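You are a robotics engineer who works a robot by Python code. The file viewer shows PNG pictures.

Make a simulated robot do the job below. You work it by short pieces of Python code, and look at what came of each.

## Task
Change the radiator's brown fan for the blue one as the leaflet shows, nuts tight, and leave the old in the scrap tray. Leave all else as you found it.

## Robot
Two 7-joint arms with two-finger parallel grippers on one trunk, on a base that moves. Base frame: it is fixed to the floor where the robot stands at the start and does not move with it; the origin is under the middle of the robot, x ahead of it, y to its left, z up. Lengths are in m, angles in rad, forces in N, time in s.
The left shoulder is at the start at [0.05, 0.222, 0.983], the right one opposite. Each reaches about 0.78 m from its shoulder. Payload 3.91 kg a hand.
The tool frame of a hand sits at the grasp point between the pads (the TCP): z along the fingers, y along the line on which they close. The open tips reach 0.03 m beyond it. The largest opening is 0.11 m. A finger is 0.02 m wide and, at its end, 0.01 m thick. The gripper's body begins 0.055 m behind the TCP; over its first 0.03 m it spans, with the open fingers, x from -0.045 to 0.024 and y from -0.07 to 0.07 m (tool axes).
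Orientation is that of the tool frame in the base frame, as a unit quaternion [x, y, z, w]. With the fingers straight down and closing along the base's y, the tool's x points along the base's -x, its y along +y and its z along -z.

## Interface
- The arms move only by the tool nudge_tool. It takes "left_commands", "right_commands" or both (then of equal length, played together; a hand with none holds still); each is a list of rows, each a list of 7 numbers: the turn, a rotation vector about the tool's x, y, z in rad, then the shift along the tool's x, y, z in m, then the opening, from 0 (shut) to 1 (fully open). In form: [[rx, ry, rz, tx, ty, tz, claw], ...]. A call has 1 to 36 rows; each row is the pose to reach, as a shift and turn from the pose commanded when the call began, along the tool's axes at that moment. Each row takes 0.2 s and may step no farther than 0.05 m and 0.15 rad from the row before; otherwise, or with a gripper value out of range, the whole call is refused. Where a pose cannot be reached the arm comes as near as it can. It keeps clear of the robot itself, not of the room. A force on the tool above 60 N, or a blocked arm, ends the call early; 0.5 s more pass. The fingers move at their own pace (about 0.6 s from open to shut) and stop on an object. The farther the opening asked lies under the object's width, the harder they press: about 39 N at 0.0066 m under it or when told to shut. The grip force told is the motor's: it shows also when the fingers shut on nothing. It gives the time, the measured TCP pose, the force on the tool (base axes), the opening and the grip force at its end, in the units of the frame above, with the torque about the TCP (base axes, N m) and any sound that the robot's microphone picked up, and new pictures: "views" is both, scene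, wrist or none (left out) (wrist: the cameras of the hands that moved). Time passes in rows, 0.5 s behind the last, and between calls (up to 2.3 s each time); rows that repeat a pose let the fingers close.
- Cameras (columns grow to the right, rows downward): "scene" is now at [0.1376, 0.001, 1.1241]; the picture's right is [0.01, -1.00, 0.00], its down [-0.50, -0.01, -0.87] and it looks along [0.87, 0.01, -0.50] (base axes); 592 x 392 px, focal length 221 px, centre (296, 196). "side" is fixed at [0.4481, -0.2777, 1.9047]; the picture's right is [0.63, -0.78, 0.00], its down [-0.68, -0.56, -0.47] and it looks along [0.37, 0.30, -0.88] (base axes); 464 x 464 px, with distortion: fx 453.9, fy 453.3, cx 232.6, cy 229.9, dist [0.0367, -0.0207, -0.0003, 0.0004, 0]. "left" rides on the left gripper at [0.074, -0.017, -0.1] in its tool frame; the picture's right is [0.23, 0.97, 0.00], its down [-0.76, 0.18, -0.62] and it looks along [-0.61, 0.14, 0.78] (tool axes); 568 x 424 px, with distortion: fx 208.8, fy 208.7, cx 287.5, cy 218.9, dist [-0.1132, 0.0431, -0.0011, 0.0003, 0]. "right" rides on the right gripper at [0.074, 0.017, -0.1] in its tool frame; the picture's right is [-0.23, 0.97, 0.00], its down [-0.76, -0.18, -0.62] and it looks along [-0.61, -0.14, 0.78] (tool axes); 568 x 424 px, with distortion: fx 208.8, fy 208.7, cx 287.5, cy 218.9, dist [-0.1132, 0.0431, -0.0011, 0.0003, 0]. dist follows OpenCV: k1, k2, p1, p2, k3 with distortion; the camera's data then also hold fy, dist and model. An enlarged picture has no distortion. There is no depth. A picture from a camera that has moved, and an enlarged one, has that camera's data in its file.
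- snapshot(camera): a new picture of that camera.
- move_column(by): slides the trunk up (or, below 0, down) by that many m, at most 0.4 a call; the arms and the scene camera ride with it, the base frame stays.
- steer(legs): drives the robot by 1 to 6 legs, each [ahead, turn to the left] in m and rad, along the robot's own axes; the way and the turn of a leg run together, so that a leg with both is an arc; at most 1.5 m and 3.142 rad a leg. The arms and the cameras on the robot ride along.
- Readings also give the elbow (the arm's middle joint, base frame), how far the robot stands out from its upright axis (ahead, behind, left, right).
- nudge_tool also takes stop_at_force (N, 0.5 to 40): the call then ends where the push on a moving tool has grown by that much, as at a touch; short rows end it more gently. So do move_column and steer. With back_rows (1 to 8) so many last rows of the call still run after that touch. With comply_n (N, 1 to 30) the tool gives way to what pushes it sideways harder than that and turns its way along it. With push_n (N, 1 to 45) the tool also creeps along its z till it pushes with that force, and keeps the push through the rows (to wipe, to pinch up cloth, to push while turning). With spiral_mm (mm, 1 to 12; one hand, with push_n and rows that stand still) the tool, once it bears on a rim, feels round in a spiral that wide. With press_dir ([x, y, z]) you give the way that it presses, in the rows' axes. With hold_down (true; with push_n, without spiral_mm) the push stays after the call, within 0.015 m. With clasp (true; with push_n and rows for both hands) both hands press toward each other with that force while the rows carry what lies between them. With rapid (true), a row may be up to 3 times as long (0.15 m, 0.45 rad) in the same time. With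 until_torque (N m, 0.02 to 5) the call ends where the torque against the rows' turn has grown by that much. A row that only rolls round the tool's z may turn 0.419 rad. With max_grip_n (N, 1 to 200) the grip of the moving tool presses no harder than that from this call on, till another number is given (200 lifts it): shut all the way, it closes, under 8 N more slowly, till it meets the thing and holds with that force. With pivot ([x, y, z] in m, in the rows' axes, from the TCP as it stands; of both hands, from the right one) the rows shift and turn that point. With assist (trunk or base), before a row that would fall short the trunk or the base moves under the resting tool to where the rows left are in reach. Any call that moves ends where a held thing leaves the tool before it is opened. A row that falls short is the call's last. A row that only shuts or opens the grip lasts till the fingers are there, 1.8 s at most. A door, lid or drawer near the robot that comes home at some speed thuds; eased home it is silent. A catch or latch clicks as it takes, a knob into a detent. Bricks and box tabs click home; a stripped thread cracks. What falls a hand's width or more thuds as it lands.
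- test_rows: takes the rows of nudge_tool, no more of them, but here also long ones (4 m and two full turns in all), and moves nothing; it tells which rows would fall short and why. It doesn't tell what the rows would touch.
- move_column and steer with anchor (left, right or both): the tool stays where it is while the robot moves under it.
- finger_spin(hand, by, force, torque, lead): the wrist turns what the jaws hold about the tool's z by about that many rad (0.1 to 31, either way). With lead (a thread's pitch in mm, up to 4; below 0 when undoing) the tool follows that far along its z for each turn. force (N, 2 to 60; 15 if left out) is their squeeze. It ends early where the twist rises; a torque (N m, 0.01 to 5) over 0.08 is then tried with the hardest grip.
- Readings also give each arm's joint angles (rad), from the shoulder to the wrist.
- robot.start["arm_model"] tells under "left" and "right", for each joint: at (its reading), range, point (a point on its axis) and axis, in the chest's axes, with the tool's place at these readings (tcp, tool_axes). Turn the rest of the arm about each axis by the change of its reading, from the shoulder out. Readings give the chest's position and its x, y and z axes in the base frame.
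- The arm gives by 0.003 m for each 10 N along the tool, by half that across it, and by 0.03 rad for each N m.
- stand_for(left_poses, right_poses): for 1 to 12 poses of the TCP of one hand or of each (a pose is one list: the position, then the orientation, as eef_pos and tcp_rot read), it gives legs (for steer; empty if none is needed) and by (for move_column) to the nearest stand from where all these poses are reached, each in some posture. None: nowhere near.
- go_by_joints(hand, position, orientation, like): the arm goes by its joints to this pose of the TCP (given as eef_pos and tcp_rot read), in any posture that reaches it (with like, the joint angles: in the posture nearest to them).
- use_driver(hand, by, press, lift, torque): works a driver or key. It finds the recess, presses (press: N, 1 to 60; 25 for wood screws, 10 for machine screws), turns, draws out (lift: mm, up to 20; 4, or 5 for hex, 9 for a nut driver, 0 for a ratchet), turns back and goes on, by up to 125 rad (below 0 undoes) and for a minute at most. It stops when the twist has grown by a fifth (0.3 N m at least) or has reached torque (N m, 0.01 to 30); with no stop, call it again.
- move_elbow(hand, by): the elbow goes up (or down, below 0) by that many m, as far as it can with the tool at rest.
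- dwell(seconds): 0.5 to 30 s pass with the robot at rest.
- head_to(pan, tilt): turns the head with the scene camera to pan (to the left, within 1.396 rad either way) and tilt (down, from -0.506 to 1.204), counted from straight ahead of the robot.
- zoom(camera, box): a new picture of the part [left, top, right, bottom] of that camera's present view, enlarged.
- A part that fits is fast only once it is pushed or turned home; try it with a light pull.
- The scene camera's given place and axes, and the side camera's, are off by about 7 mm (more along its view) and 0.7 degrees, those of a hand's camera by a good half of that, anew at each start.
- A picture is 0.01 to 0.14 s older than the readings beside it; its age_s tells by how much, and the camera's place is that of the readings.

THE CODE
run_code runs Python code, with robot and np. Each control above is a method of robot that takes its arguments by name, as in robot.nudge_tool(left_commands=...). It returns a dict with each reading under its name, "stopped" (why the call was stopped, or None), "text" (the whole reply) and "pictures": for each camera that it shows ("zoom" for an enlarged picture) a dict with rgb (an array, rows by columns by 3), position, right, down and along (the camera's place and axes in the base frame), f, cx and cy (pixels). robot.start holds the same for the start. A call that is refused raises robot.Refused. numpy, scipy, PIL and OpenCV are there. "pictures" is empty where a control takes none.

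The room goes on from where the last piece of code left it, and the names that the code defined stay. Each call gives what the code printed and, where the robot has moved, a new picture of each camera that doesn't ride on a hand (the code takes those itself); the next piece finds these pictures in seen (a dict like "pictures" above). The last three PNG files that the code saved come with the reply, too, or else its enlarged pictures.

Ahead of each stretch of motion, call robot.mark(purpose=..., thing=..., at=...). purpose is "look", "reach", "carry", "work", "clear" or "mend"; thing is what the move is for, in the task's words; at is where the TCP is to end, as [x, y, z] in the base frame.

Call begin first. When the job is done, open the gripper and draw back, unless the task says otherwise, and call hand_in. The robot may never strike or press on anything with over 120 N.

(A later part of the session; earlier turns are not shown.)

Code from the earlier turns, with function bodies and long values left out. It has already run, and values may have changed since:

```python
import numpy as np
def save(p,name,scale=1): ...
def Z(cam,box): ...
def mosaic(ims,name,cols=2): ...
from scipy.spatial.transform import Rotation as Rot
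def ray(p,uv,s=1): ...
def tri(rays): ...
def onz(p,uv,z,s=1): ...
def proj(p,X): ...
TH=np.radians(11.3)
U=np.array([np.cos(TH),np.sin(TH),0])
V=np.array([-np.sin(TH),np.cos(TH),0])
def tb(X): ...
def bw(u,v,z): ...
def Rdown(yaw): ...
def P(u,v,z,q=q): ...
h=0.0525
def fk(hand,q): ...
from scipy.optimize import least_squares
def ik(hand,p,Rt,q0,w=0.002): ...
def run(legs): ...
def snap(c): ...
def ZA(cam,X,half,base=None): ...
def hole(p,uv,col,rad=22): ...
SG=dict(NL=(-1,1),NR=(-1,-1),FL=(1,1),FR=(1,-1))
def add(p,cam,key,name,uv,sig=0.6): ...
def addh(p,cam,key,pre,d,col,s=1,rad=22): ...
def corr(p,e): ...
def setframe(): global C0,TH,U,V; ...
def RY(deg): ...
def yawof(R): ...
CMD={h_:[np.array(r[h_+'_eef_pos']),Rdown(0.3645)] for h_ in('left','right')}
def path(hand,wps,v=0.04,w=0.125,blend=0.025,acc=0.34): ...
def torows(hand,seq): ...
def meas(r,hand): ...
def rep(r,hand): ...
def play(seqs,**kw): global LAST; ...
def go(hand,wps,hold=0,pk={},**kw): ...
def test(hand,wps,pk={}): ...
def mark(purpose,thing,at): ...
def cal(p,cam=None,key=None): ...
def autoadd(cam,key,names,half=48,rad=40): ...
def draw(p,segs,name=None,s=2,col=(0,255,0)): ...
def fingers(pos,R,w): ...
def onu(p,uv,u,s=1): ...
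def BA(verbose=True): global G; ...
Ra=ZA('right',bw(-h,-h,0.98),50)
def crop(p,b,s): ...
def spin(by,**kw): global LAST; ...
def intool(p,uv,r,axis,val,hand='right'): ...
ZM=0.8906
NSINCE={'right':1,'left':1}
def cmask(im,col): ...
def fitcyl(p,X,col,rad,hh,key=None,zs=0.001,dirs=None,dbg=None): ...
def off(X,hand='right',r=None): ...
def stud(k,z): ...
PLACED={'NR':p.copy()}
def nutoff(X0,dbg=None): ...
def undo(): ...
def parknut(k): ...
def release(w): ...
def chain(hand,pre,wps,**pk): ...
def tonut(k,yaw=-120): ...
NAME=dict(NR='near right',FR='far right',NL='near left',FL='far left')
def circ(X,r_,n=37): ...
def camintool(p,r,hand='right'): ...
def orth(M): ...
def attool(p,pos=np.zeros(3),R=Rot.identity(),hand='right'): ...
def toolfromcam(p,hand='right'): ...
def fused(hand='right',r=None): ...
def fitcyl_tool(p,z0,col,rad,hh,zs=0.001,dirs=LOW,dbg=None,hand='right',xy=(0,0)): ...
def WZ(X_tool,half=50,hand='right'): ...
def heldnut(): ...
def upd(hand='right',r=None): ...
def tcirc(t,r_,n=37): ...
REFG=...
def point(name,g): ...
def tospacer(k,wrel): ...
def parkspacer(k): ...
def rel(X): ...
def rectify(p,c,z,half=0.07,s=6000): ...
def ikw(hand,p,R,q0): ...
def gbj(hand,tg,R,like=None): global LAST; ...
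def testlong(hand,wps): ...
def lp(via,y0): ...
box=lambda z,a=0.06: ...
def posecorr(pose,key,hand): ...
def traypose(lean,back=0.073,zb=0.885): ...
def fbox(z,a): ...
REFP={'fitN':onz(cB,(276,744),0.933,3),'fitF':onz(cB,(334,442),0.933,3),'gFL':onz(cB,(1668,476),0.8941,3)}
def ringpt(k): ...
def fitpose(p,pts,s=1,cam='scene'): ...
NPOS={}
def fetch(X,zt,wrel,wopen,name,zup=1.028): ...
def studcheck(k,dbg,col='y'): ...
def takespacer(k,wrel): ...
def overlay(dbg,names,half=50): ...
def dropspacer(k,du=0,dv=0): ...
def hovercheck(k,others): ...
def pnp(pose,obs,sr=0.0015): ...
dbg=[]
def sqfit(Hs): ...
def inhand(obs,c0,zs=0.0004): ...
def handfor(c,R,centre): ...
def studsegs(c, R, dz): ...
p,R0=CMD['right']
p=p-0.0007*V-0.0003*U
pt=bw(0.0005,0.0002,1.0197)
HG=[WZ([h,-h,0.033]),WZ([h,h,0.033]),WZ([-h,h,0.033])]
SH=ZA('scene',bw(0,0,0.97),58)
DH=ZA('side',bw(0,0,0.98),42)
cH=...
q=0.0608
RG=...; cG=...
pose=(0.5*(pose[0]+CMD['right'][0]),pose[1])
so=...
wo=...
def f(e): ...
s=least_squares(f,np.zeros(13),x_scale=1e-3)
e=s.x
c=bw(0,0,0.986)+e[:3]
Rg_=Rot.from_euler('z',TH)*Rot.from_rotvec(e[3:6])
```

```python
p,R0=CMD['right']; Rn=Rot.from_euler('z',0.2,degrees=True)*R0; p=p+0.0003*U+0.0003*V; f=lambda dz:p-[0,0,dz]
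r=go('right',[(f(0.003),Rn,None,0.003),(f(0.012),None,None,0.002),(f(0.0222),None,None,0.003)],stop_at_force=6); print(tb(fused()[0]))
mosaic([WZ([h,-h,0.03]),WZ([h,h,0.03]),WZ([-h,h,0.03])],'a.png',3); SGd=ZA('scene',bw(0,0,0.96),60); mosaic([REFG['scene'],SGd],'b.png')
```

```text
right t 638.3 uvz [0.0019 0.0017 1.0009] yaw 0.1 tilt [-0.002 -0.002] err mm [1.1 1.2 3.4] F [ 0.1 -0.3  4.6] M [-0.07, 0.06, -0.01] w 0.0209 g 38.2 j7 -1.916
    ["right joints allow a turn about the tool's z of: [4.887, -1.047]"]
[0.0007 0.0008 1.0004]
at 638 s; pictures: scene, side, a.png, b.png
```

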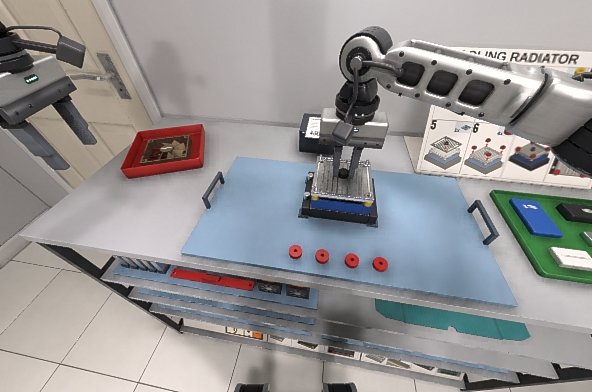

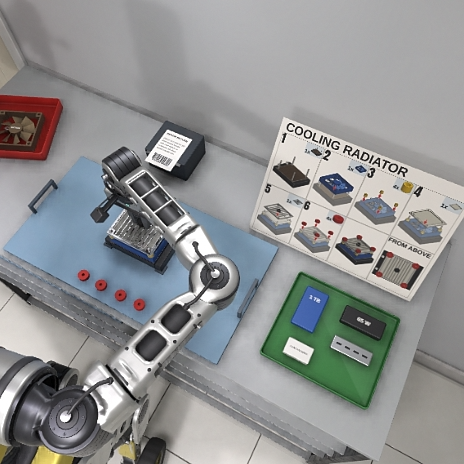

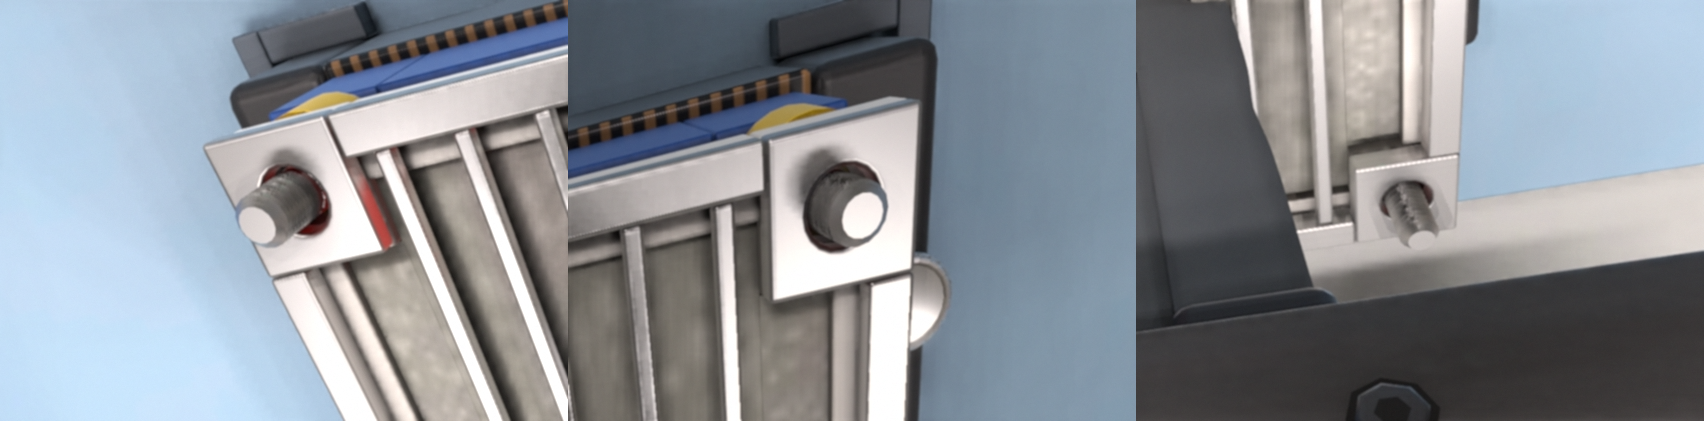

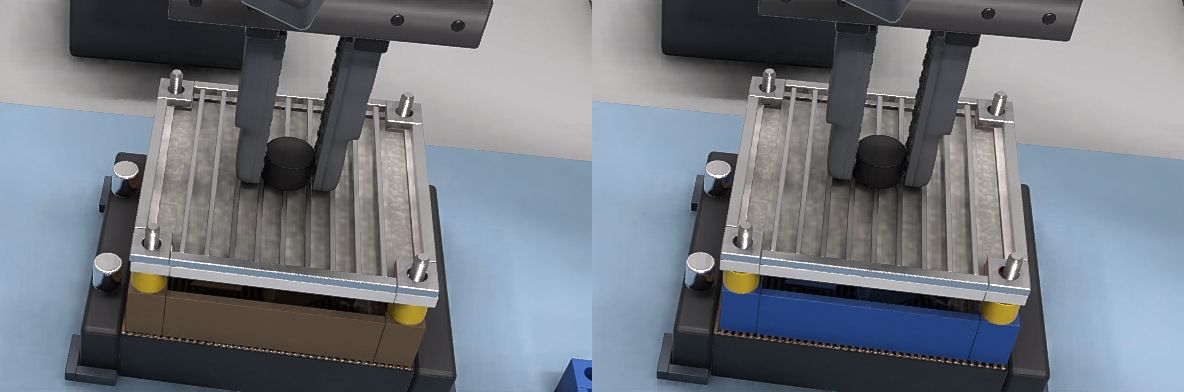

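```python
NUTZ={}
def takenut(k,wrel,zup=1.04):
    X=0.5*(NPOS[k]+np.r_[PLACED[k][:2],0]); r=fetch(X,ZM+0.034,wrel,0.036,NAME[k]+' nut',zup=zup)
    zz=0.5*(fused()[0][2]+CMD['right'][0][2])-(ZM+0.014); NUTZ[k]=zz
    t,e=fitcyl_tool(WZ([0,0,0.02]),zz,'r',0.0129,0.010,zs=0.0001,dbg=dbg); print('nut in tool',t,e)
    if r['stopped'] or abs(t[1])>0.003 or abs(t[0])>0.003: return None
    p,R0=CMD['right']; p=p+R0.apply([t[0],t[1]+0.0004,0]); tg=stud(k,0.978+0.014+zz+0.0035)+0.0003*U
    mark('carry',NAME[k]+' nut',np.r_[tg[:2],1.006])
    r=play({'right':chain('right',[(p,R0,0.036/0.11)]*int(np.hypot(t[0],t[1])>0.001)+[(p,R0,0.020/0.11)]*3,[(p+[0,0,0.01],None,None,0.015),(np.r_[p[:2],1.036],None,None),(np.r_[tg[:2],1.036],RY(0),None),(tg,None,None,0.01)],blend=0.018)})
    return r
def nuthover(k,others):
    pose,QQ=overlay(dbg,others); t,e=fitcyl_tool(WZ([0,0,0.022]),NUTZ[k],'r',0.0129,0.010,zs=0.0001,dirs=np.arange(30,151,7.5),dbg=dbg)
    print('pose',tb(pose[0]),'held',t,e,'nut-stud mm',((tb(pose[0]+pose[1].apply(t+[0,0,0.014]))-tb(stud(k,0.978)))*1000).round(1))
    Sx=ZA('scene',bw(0,0,0.975),55); X=pose[0]+pose[1].apply(t)
    draw(cal(Sx),[circ(stud(j,G['zs']),0.002) for j in SG]+[circ(stud(k,X[2]),0.0032),circ(stud(k,X[2]),0.013)],'b.png',3)
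    return pose,QQ,t,Sx
dbg=[]; r=takenut('NR',0.032); pose,QQ,t,Sx=nuthover('NR',['NL']); mosaic(dbg,'a.png',3)
```

```text
right t 642.2 uvz [-0.1553 -0.081   0.9249] yaw 0.1 tilt [-0.002 -0.002] err mm [ 1.2 -0.4  0.3] F [1.  0.2 0.3] M [-0.01, 0.03, -0.01] w 0.0368 g 0.0 j7 -1.55
    ["right joints allow a turn about the tool's z of: [4.538, -1.396]"]
  fused uvz [-0.1558 -0.0813  0.9249] cmd est [-0.1563 -0.0808  0.9247]
nut in tool [-0.0003  0.      0.0202] 0.8518353281696284
right t 645.4 uvz [-0.0524 -0.0534  1.0153] yaw 0.2 tilt [-0.002 -0.002] err mm [-0.2 -0.9 -0.4] F [-0.3  0.4 -0.3] M [-0.02, -0.01, -0.02] w 0.0248 g 23.2 j7 -1.806
    ["right joints allow a turn about the tool's z of: [4.712, -1.047]"]
pose [-0.0523 -0.0529  1.0157] held [-0.0008 -0.0011  0.0202] 2.2320189394478662 nut-stud mm [ 0.9 -1.5  3.5]
at 645 s; pictures: scene, side, b.png, a.png
```

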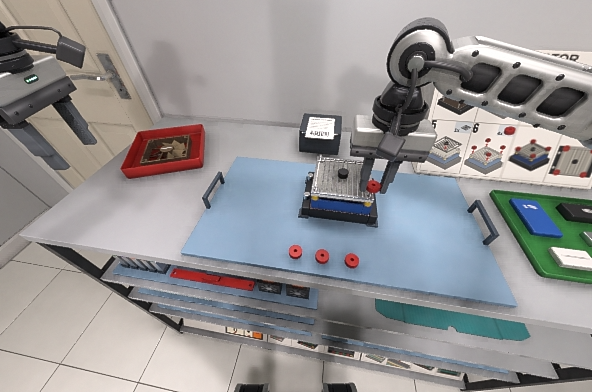

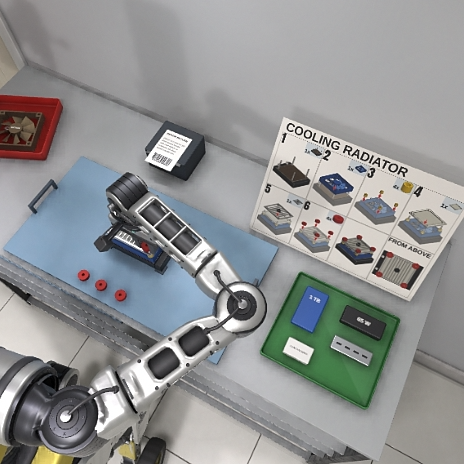

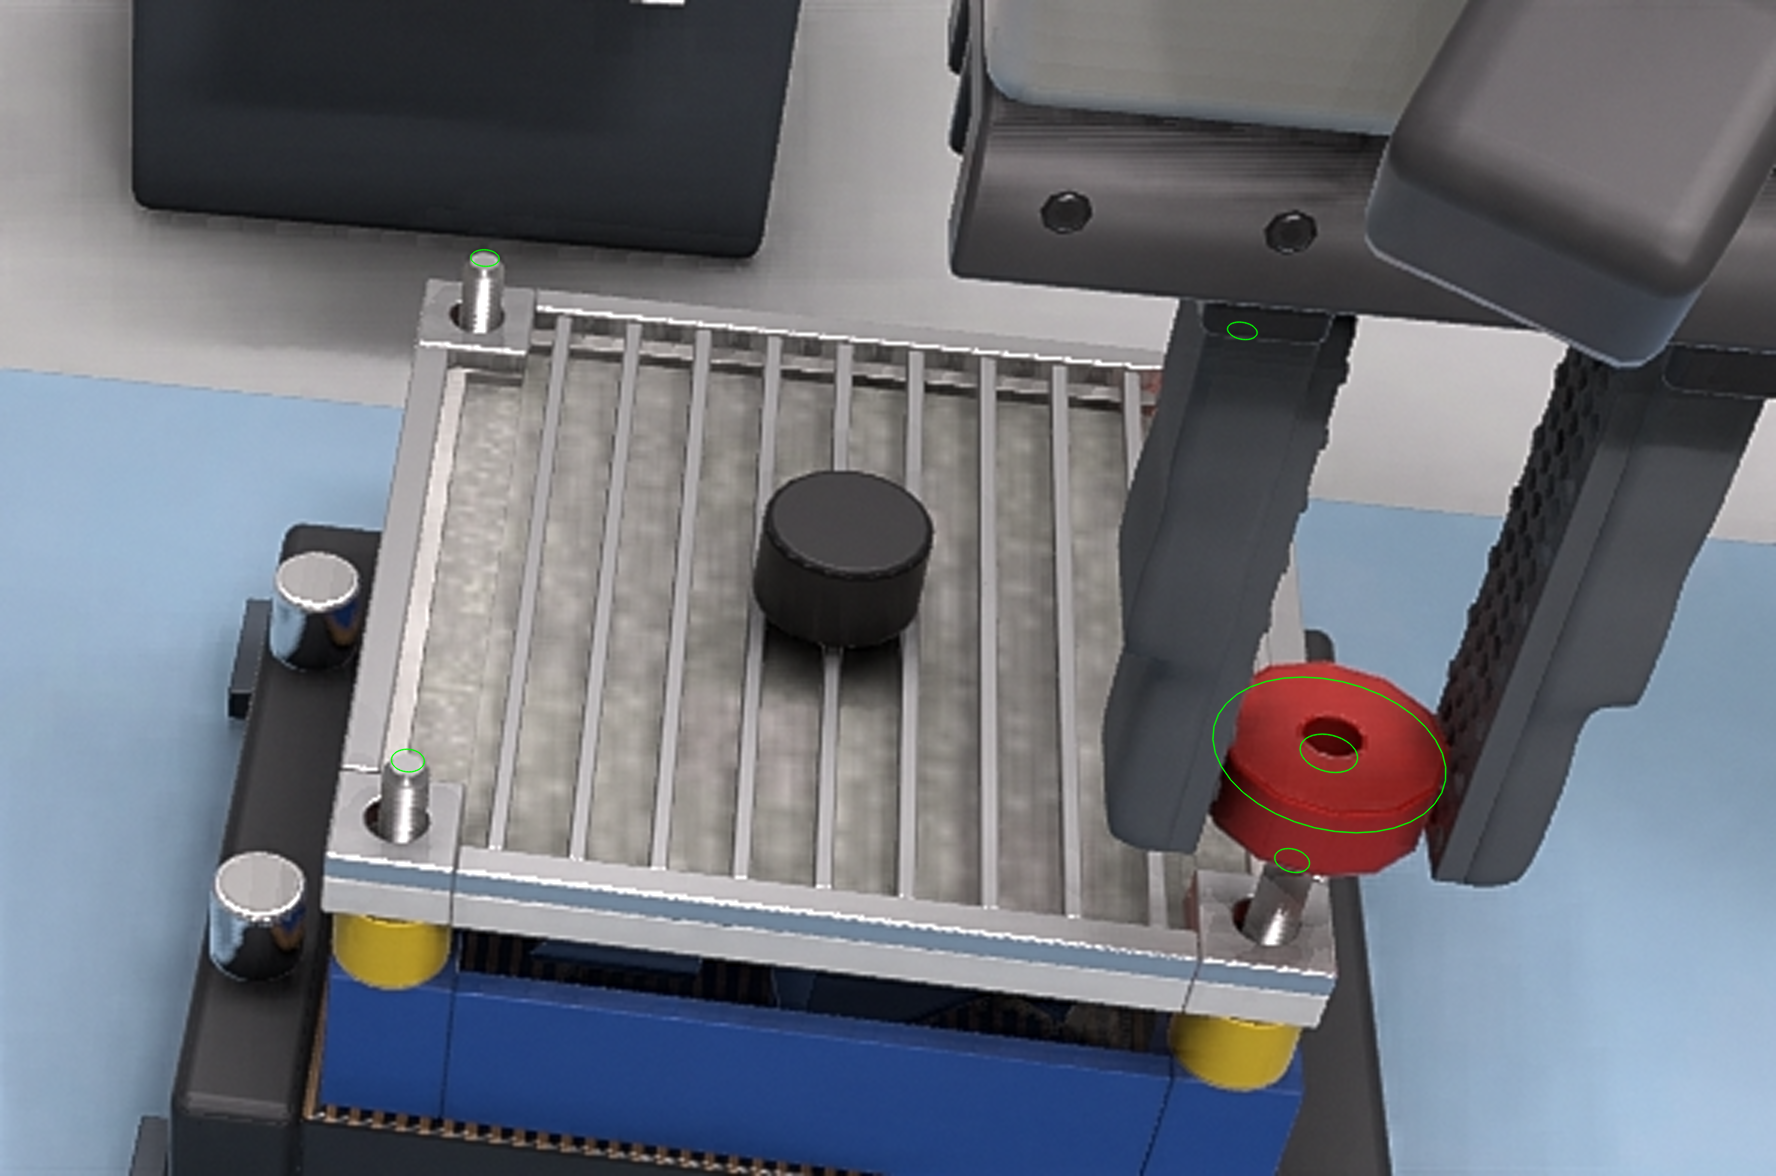

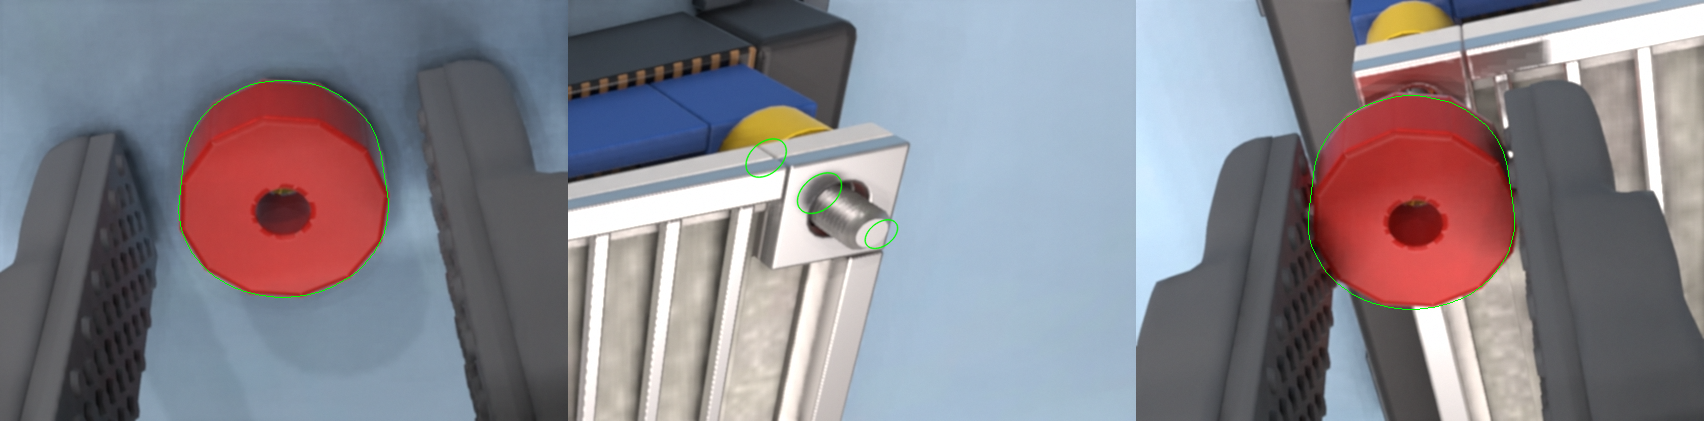

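```python
DH=ZA('side',stud('NR',0.98),39); pw=WZ([0,0,0.022]); pw2=WZ([0,0,0.06],50)
draw(cal(DH),[circ(stud(j,G['zs']),0.002) for j in SG]+[circ(stud('NR',0.997),0.0032),circ(stud('NR',0.997),0.013)],'a.png',2.5)
P2=pnp(pose,[(QQ['NL'],stud('NL',G['zs']),(304,233))]); print(tb(P2[0]))
cS=fitpose(Sx,[(stud('FL',G['zs']),(485,260)),(stud('NL',G['zs']),(408,761)),(REFP['fitN'],(260,884)),(REFP['fitF'],(317,581))],3)
X,e=tri([ray(cS,(1333,736),3),ray(cal(attool(pw,*P2)),(280,224))]); print(tb(X),e)
for z in(0.995,0.996,0.997,0.998): print(z,tb(onz(cS,(1333,736),z,3)),tb(onz(cal(attool(pw,*P2)),(280,224),z)))
save(pw2,'b.png',2)
```

```text
pnp [-0.0001  0.0008  0.0006  0.0002  0.     -0.    ] [0.2 0.1]
[-0.0522 -0.052   1.0163]
pose fix [ 0.     -0.0001  0.0003  0.0008  0.0001  0.0002] [-0.2  0.7 -0.2  1.7 -0.  -1.5  0.4 -1.2]
[-0.054  -0.0519  0.9999] [0.0001, 0.0001]
0.995 [-0.0483 -0.0534  0.995 ] [-0.051  -0.0526  0.995 ]
0.996 [-0.0494 -0.053   0.996 ] [-0.0516 -0.0525  0.996 ]
0.997 [-0.0506 -0.0527  0.997 ] [-0.0522 -0.0524  0.997 ]
0.998 [-0.0517 -0.0524  0.998 ] [-0.0528 -0.0523  0.998 ]
at 645 s; pictures: a.png, b.png
```

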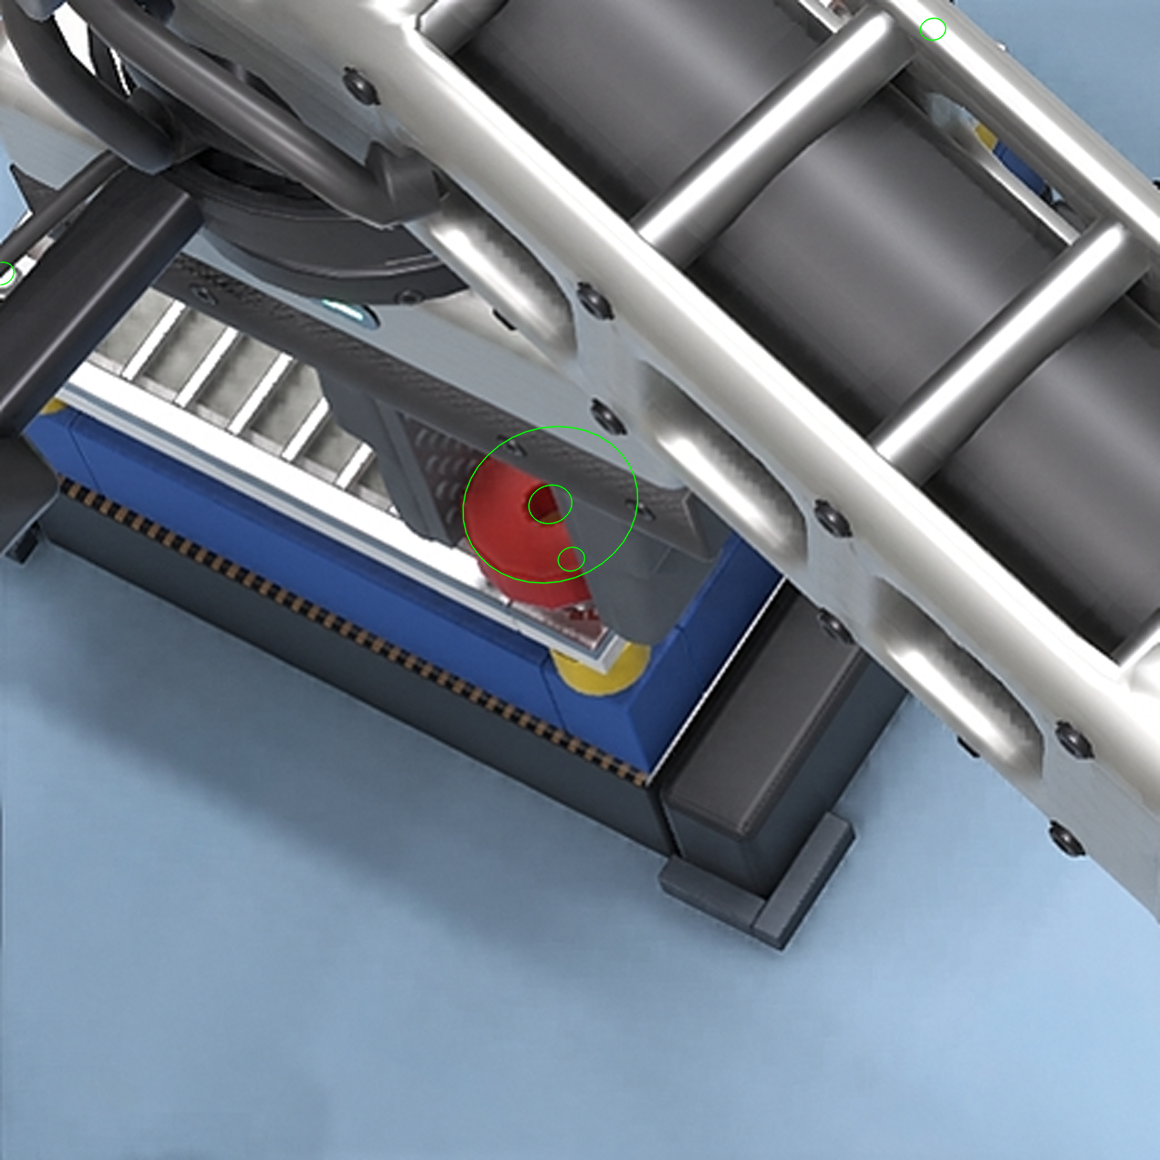

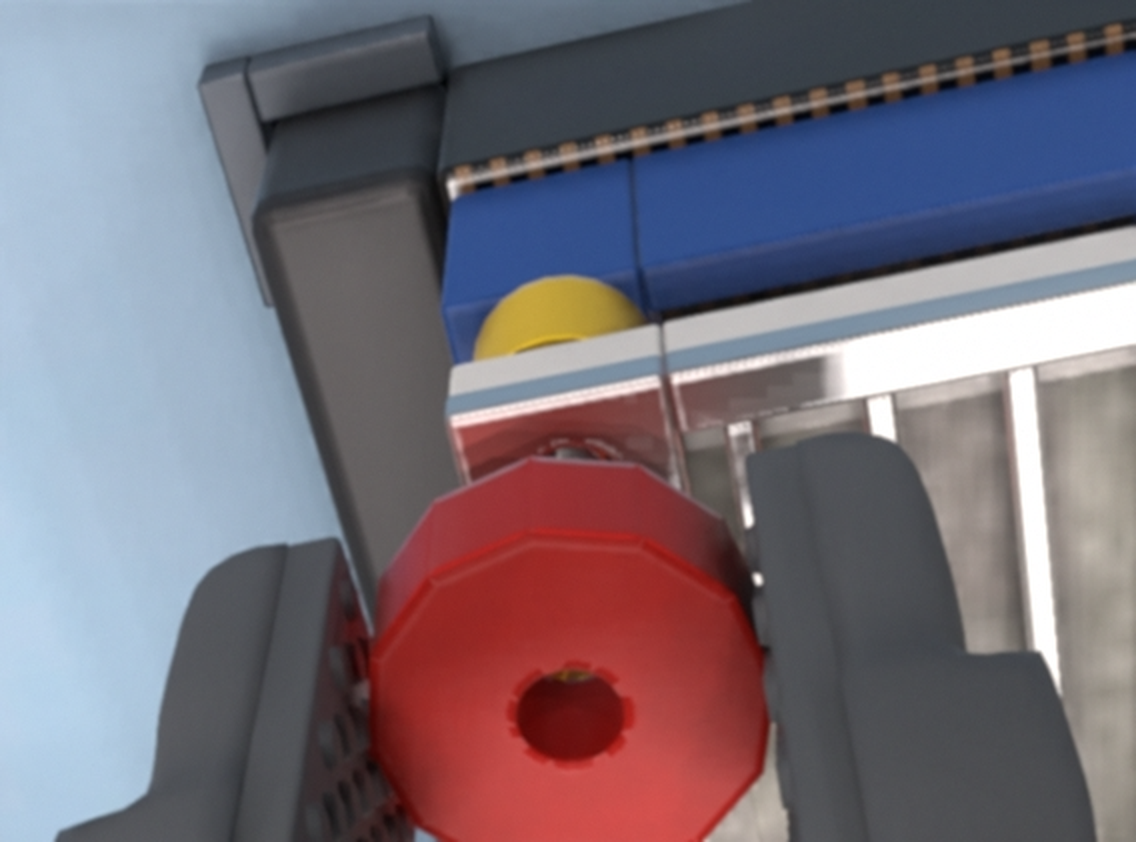

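```python
p,R0=CMD['right']; z_h=p[2]; f=lambda dz:p-[0,0,dz]
r=go('right',[(f(0.004),None,None,0.003),(f(0.0145),None,None,0.0015)],stop_at_force=5); zf_=fused()[0][2]; print(z_h-zf_)
mosaic([WZ([0,0,0.022]),ZA('scene',stud('NR',0.975),50)],'a.png')
```

```text
right t 648.0 uvz [-0.0523 -0.0525  1.0044] yaw 0.1 tilt [-0.002  0.   ] err mm [0. 0. 0.] F [ 0.3 -0.5  0.2] M [0.04, -0.02, -0.01] w 0.0248 g 23.3 j7 -1.808
    ["right joints allow a turn about the tool's z of: [4.712, -1.047]", "stopped in row 9 (right hand): the force on the tool changed by as much as was asked; the commanded pose now lies on the row's line, as far along as the tool got"]
0.010351254739529026
at 648 s; pictures: scene, side, a.png
```

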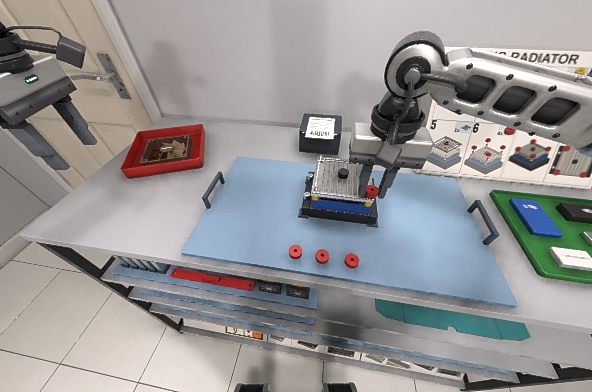

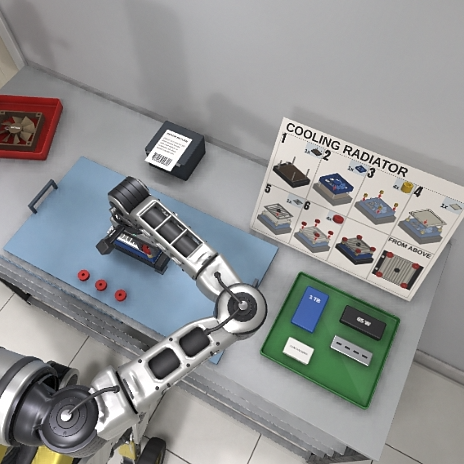

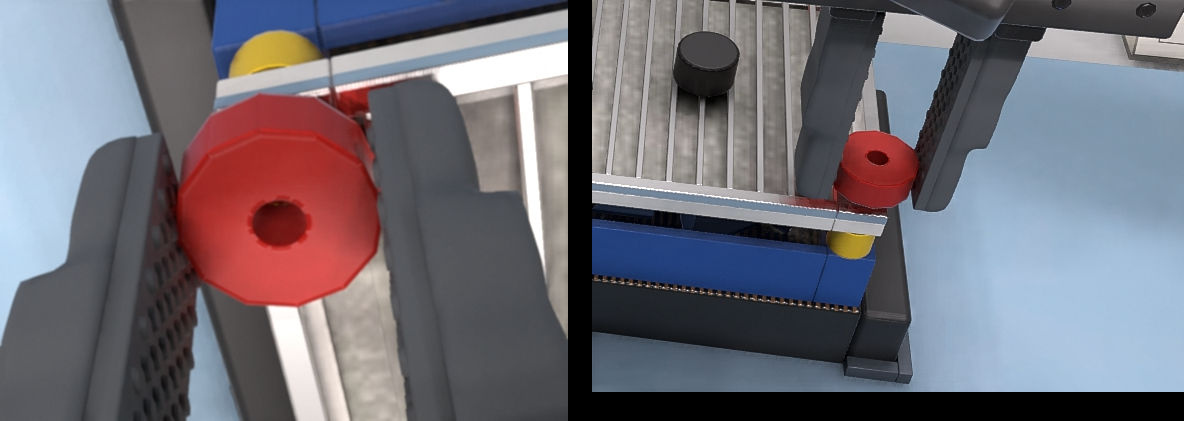

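```python
def nutheight(k):
    Sx=ZA('scene',bw(0,0,0.975),55); return Sx
mark('work','near right nut',stud('NR',1.0005))
r=spin(31,force=20,lead=1.0,torque=0.4); dbg=[WZ([0,0,0.022]),ZA('scene',stud('NR',0.975),50)]
mosaic(dbg,'a.png')
```

```text
right t 714.1 uvz [-0.053  -0.053   1.0011] yaw 109.7 tilt [0.015 0.005] err mm [0. 0. 0.] F [-1.1  1.2  0.2] M [0.0, 0.02, -0.01] w 0.039 g 0.0 j7 2.559
    ['fingers rolled: 23.213', 'strokes: 8']
at 714 s; pictures: scene, side, a.png
```

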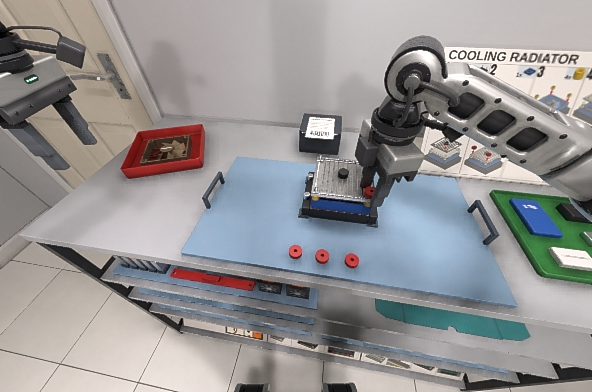

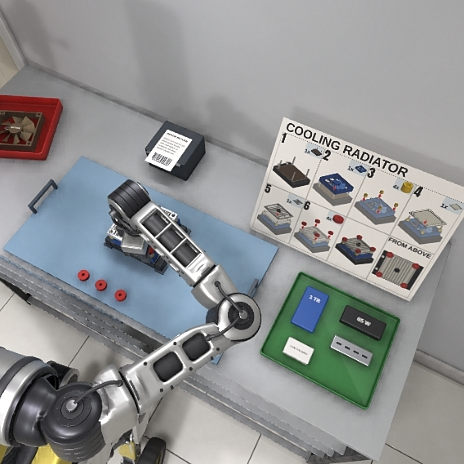

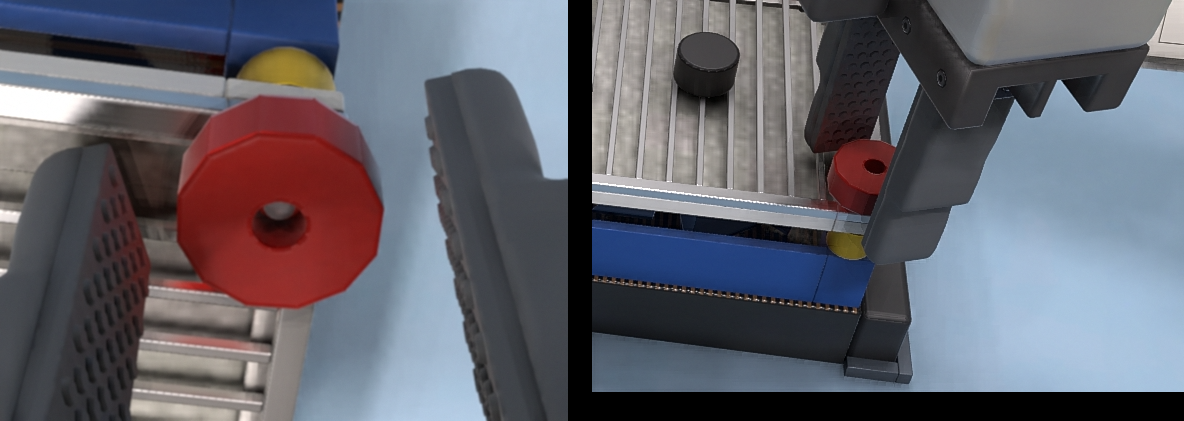

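```python
r=spin(12,force=20,lead=1.0,torque=0.4); print(r['text'][-300:]); pw=WZ([0,0,0.022]); dbg=[pw,ZA('scene',stud('NR',0.975),50)]
mosaic(dbg,'a.png'); mosaic([crop(Ra,(240,160,350,270),6),crop(pw,(225,165,335,275),6)],'b.png')
```

```text
right t 760.2 uvz [-0.0528 -0.0533  1.001 ] yaw 163.1 tilt [0.01  0.006] err mm [0. 0. 0.] F [-0.8 -0.1  0.5] M [0.02, 0.01, 0.0] w 0.039 g 0.1 j7 1.625
    ['fingers rolled: 8.482', 'strokes: 5', 'stopped: the twist at the wrist rose to the torque asked for']
6]
stands out: [0.501, 0.293, 0.548, 0.459]
chest position: [0.2275, 0.1365, 1.1599]
chest axes: [[0.9341, 0.3569, 0.0], [-0.3569, 0.9341, 0.0], [0.0, 0.0, 1.0]]
head pan, tilt: [0.0, 0.799]
stops so far: 1
fingers rolled: 8.482
strokes: 5
stopped: the twist at the wrist rose to the torque asked for
at 760 s; pictures: scene, side, a.png, b.png
```

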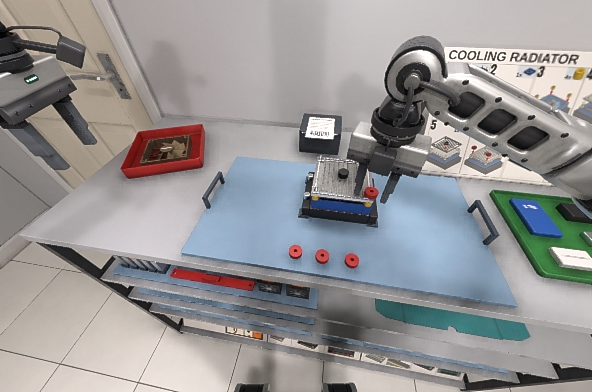

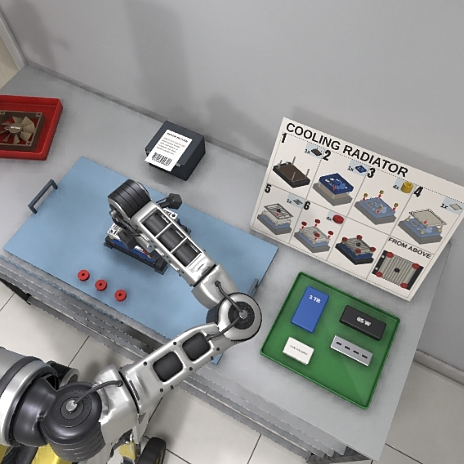

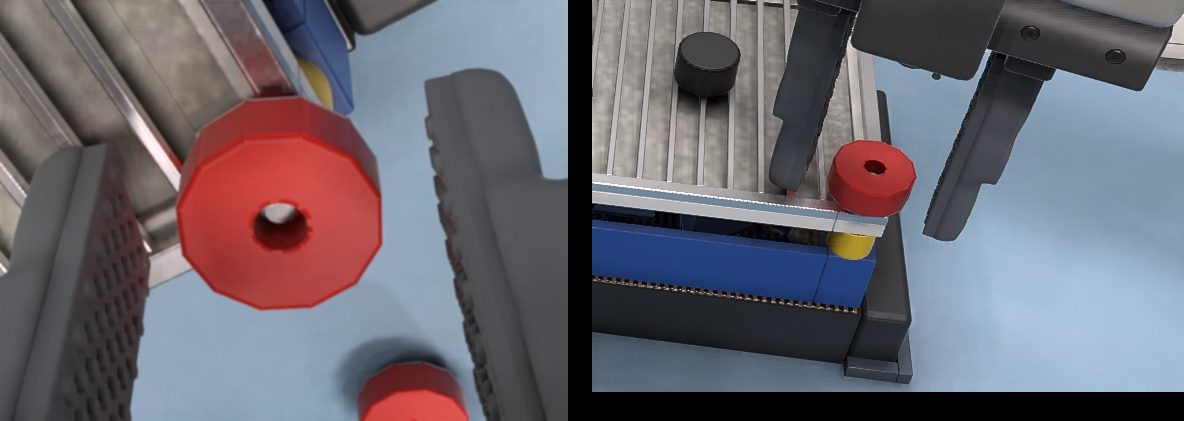

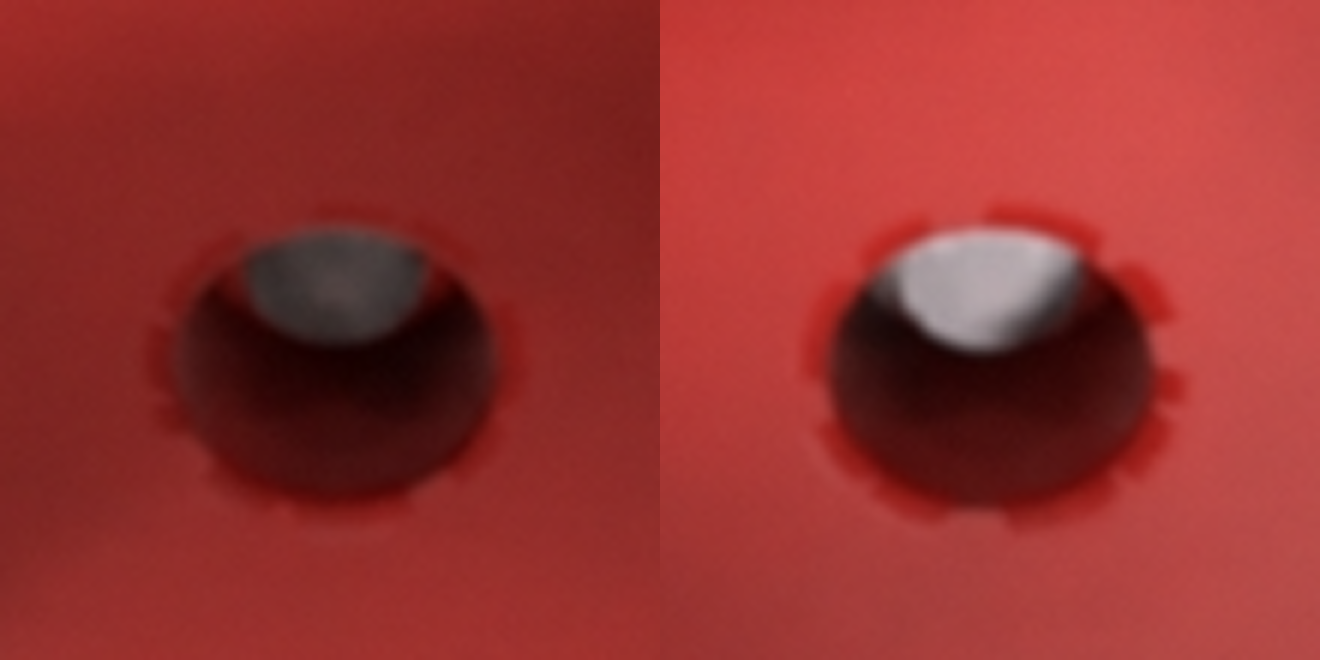

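```python
def takenut2(k,Y=-90):
    NSINCE['right']=2; CMD['right']=list(fused()); p,R0=CMD['right']; y0=yawof(R0); y0=y0-360 if y0>60 else y0
    X=0.5*(NPOS[k]+np.r_[PLACED[k][:2],0]); tg=np.r_[X[:2],ZM+0.034]; mark('reach',NAME[k]+' nut',tg)
    r=go('right',[(p+[0,0,0.014],None,0.04,0.02),(np.r_[p[:2],1.04],RY(y0+0.12*(Y-y0)),None),(np.r_[tg[:2],1.03],RY(y0+0.85*(Y-y0)),0.038),(tg+[0,0,0.025],RY(Y),0.036),(tg,None,None,0.015)],pk=dict(blend=0.02,w=0.14)); upd()
    zz=0.5*(fused()[0][2]+CMD['right'][0][2])-(ZM+0.014)-0.0007; NUTZ[k]=zz
    t,e=fitcyl_tool(WZ([0,0,0.02]),zz,'r',0.0129,0.010,zs=0.0001,dbg=dbg); print('nut in tool',t,e)
    if r['stopped'] or abs(t[1])>0.003 or abs(t[0])>0.003: return None
    p,R0=CMD['right']; p=p+R0.apply([t[0],t[1]+0.0004,0]); tg=stud(k,0.978+0.014+zz+0.003)
    mark('carry',NAME[k]+' nut',np.r_[tg[:2],1.005])
    return play({'right':chain('right',[(p,R0,0.036/0.11)]*int(np.hypot(t[0],t[1])>0.001)+[(p,R0,0.020/0.11)]*3,[(p+[0,0,0.01],None,None,0.015),(np.r_[p[:2],1.04],None,None),(np.r_[tg[:2],1.04],RY(Y),None),(tg,None,None,0.01)],blend=0.018)})
def nuthover2(k,others):
    pose,QQ=overlay(dbg,others); pw=WZ([0,0,0.03]); t,e=fitcyl_tool(pw,NUTZ[k],'r',0.0129,0.010,zs=0.0001,dirs=np.arange(30,151,7.5),dbg=dbg)
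    print('pose',tb(pose[0]),'held',t,e,'nut-stud mm',((tb(pose[0]+pose[1].apply(t+[0,0,0.014]))-tb(stud(k,0.978)))*1000).round(1))
    Sx=ZA('scene',bw(0,0,0.975),55); X=pose[0]+pose[1].apply(t)
    draw(cal(Sx),[circ(stud(j,G['zs']),0.002) for j in SG]+[circ(stud(k,X[2]+0.001),0.0032),circ(stud(k,X[2]+0.001),0.013),circ(stud(k,X[2]-0.009),0.013)],'b.png',3)
    return pose,QQ,t,Sx,pw
dbg=[]; r=takenut2('FL'); pose,QQ,t,Sx,pw=nuthover2('FL',['NL']); mosaic(dbg,'a.png',3)
```

```text
right t 764.2 uvz [-0.1562  0.0768  0.923 ] yaw -90.4 tilt [-0.001  0.002] err mm [ 1.2  0.8 -1.6] F [ 0.4 -0.1 -1.1] M [-0.01, 0.02, 0.0] w 0.0361 g 0.1 j7 0.243
    ["right joints allow a turn about the tool's z of: [2.793, -3.142]"]
  fused uvz [-0.1566  0.0764  0.9233] cmd est [-0.1572  0.0761  0.9242]
nut in tool [-0.0005 -0.0011  0.0184] 0.9940089972429391
right t 768.4 uvz [0.0517 0.0528 1.014 ] yaw -90.3 tilt [0. 0.] err mm [-0.8  0.3  0.6] F [-0.4 -0.3 -0.7] M [-0.01, 0.01, 0.03] w 0.0232 g 19.2 j7 -0.506
    ["right joints allow a turn about the tool's z of: [3.491, -2.443]"]
pose [0.052  0.0529 1.0137] held [-0.0002 -0.0001  0.0184] 1.2220301069060224 nut-stud mm [-0.7  0.2  3.3]
at 768 s; pictures: scene, side, b.png, a.png
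```

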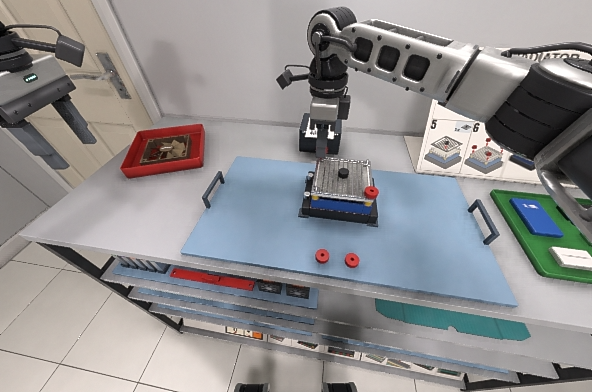

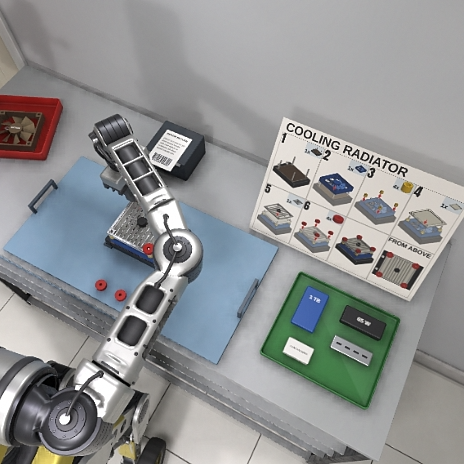

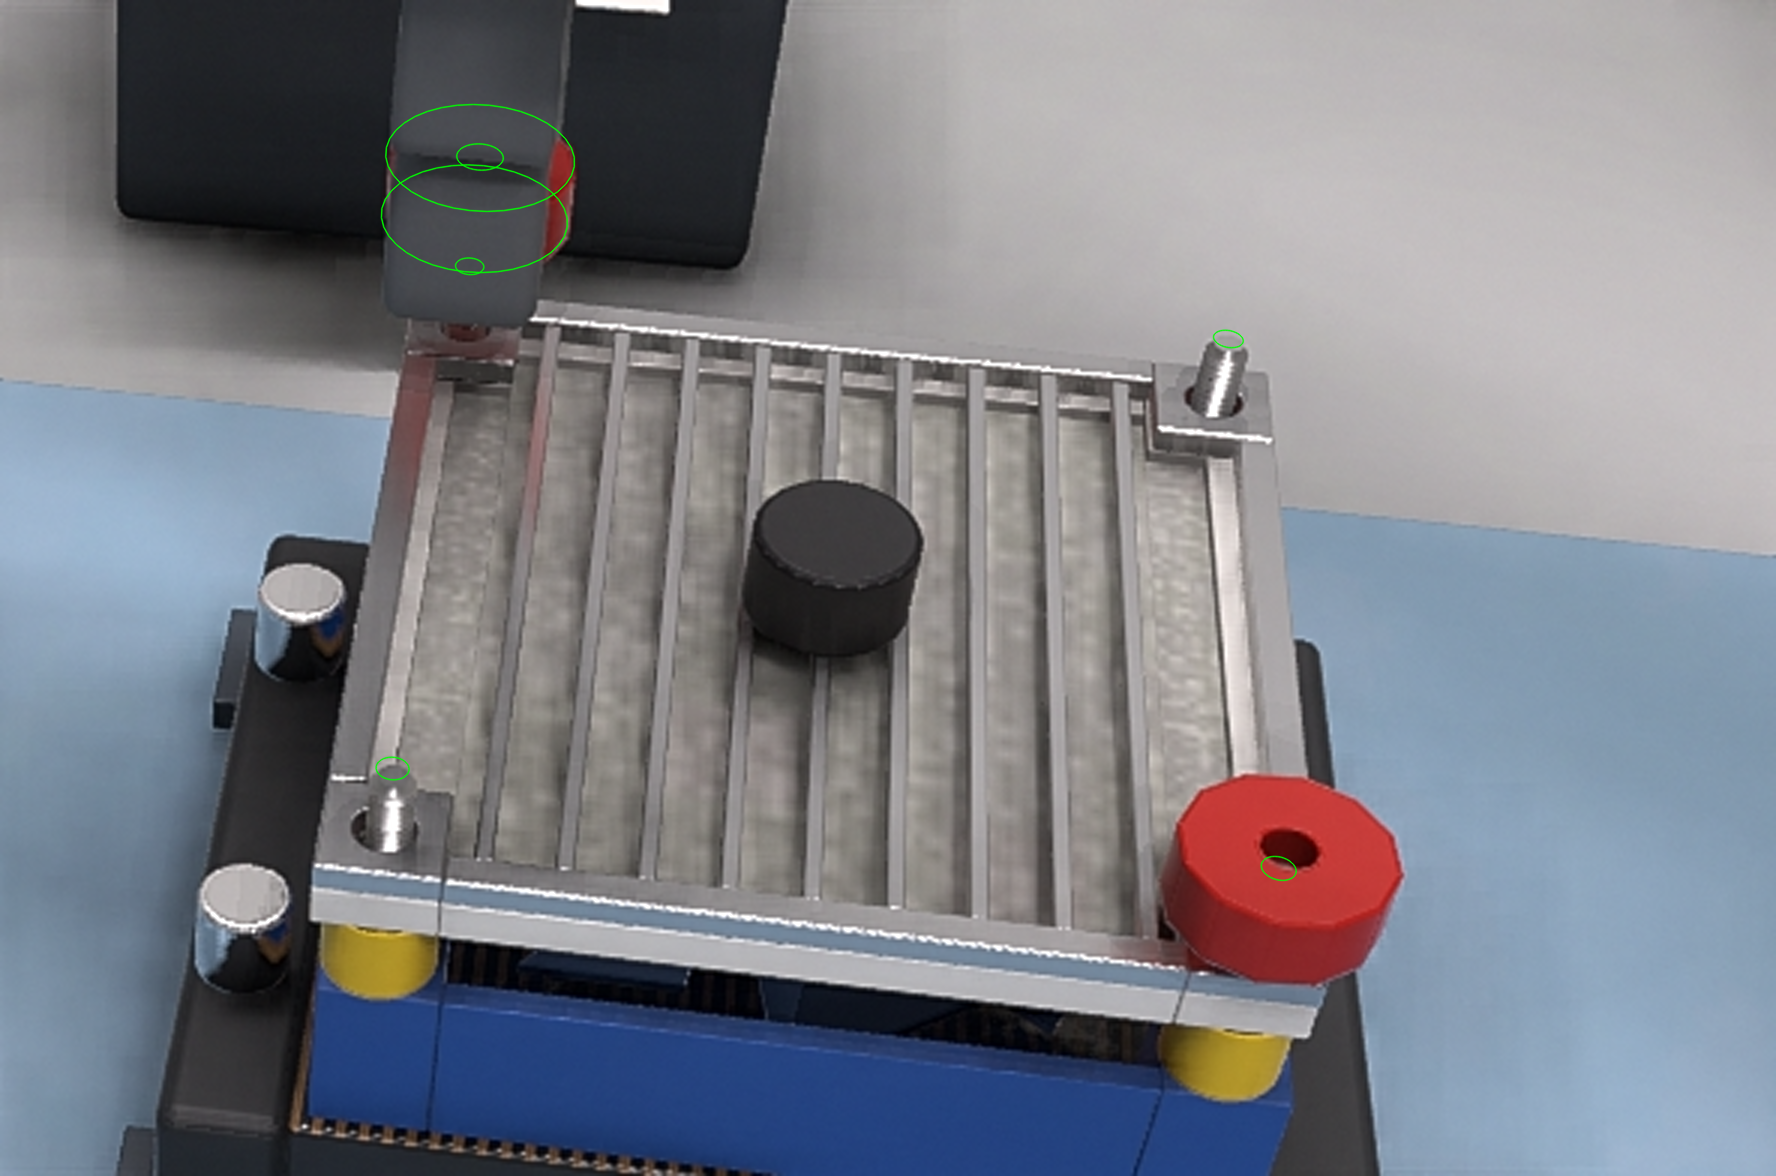

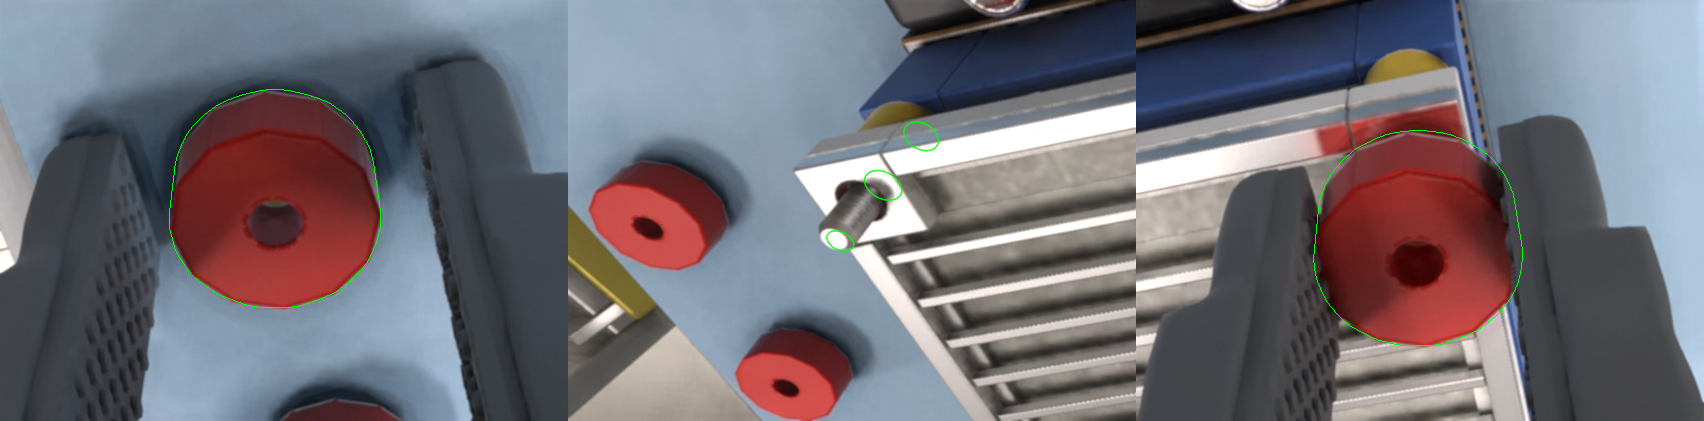

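```python
def setnut(k,du,dv):
    p,R0=CMD['right']; p=p+du*U+dv*V; z_h=p[2]; f=lambda dz:p-[0,0,dz]
    r=go('right',[(f(0.003),None,None,0.003),(f(0.0135),None,None,0.0015)],stop_at_force=5); zf_=fused()[0][2]; print('went',z_h-zf_,'nut bottom',zf_-NUTZ[k]-0.014)
    return zf_-NUTZ[k]-0.014<0.9745
def tighten(k):
    mark('work',NAME[k]+' nut',stud(k,1.0005))
    for i in range(3):
        r=spin(31 if i==0 else 12,force=25,lead=1.0,torque=0.4)
        if 'stopped:' in r['text'] or r['stopped'] or i==1: break
    return r
dbg=[]
if setnut('FL',0.0004,0.0003): r=tighten('FL')
pw=WZ([0,0,0.022]); mosaic([pw,ZA('scene',stud('FL',0.975),50)],'a.png')
```

```text
right t 770.7 uvz [0.0522 0.0529 1.0047] yaw -90.3 tilt [-0.003  0.   ] err mm [0. 0. 0.] F [-3.   0.4  1.1] M [-0.03, 0.08, 0.02] w 0.0232 g 19.3 j7 -0.511
    ["right joints allow a turn about the tool's z of: [3.491, -2.443]", "stopped in row 9 (right hand): the force on the tool changed by as much as was asked; the commanded pose now lies on the row's line, as far along as the tool got"]
went 0.008543002399130861 nut bottom 0.972456997600869
right t 838.0 uvz [0.0528 0.0512 1.    ] yaw 89.7 tilt [-0.017  0.002] err mm [0. 0. 0.] F [-0.8  0.8 -0.5] M [-0.01, 0.0, -0.03] w 0.0362 g 0.0 j7 2.618
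    ['fingers rolled: 21.991', 'strokes: 8']
right t 869.6 uvz [0.053  0.0528 0.9993] yaw -87.2 tilt [-0.016 -0.003] err mm [0. 0. 0.] F [-0.1  0.   0.2] M [-0.06, -0.02, 0.02] w 0.0363 g 0.1 j7 -0.574
    ['fingers rolled: 3.857', 'strokes: 4', 'stopped: the twist at the wrist rose to the torque asked for']
at 870 s; pictures: scene, side, a.png
```

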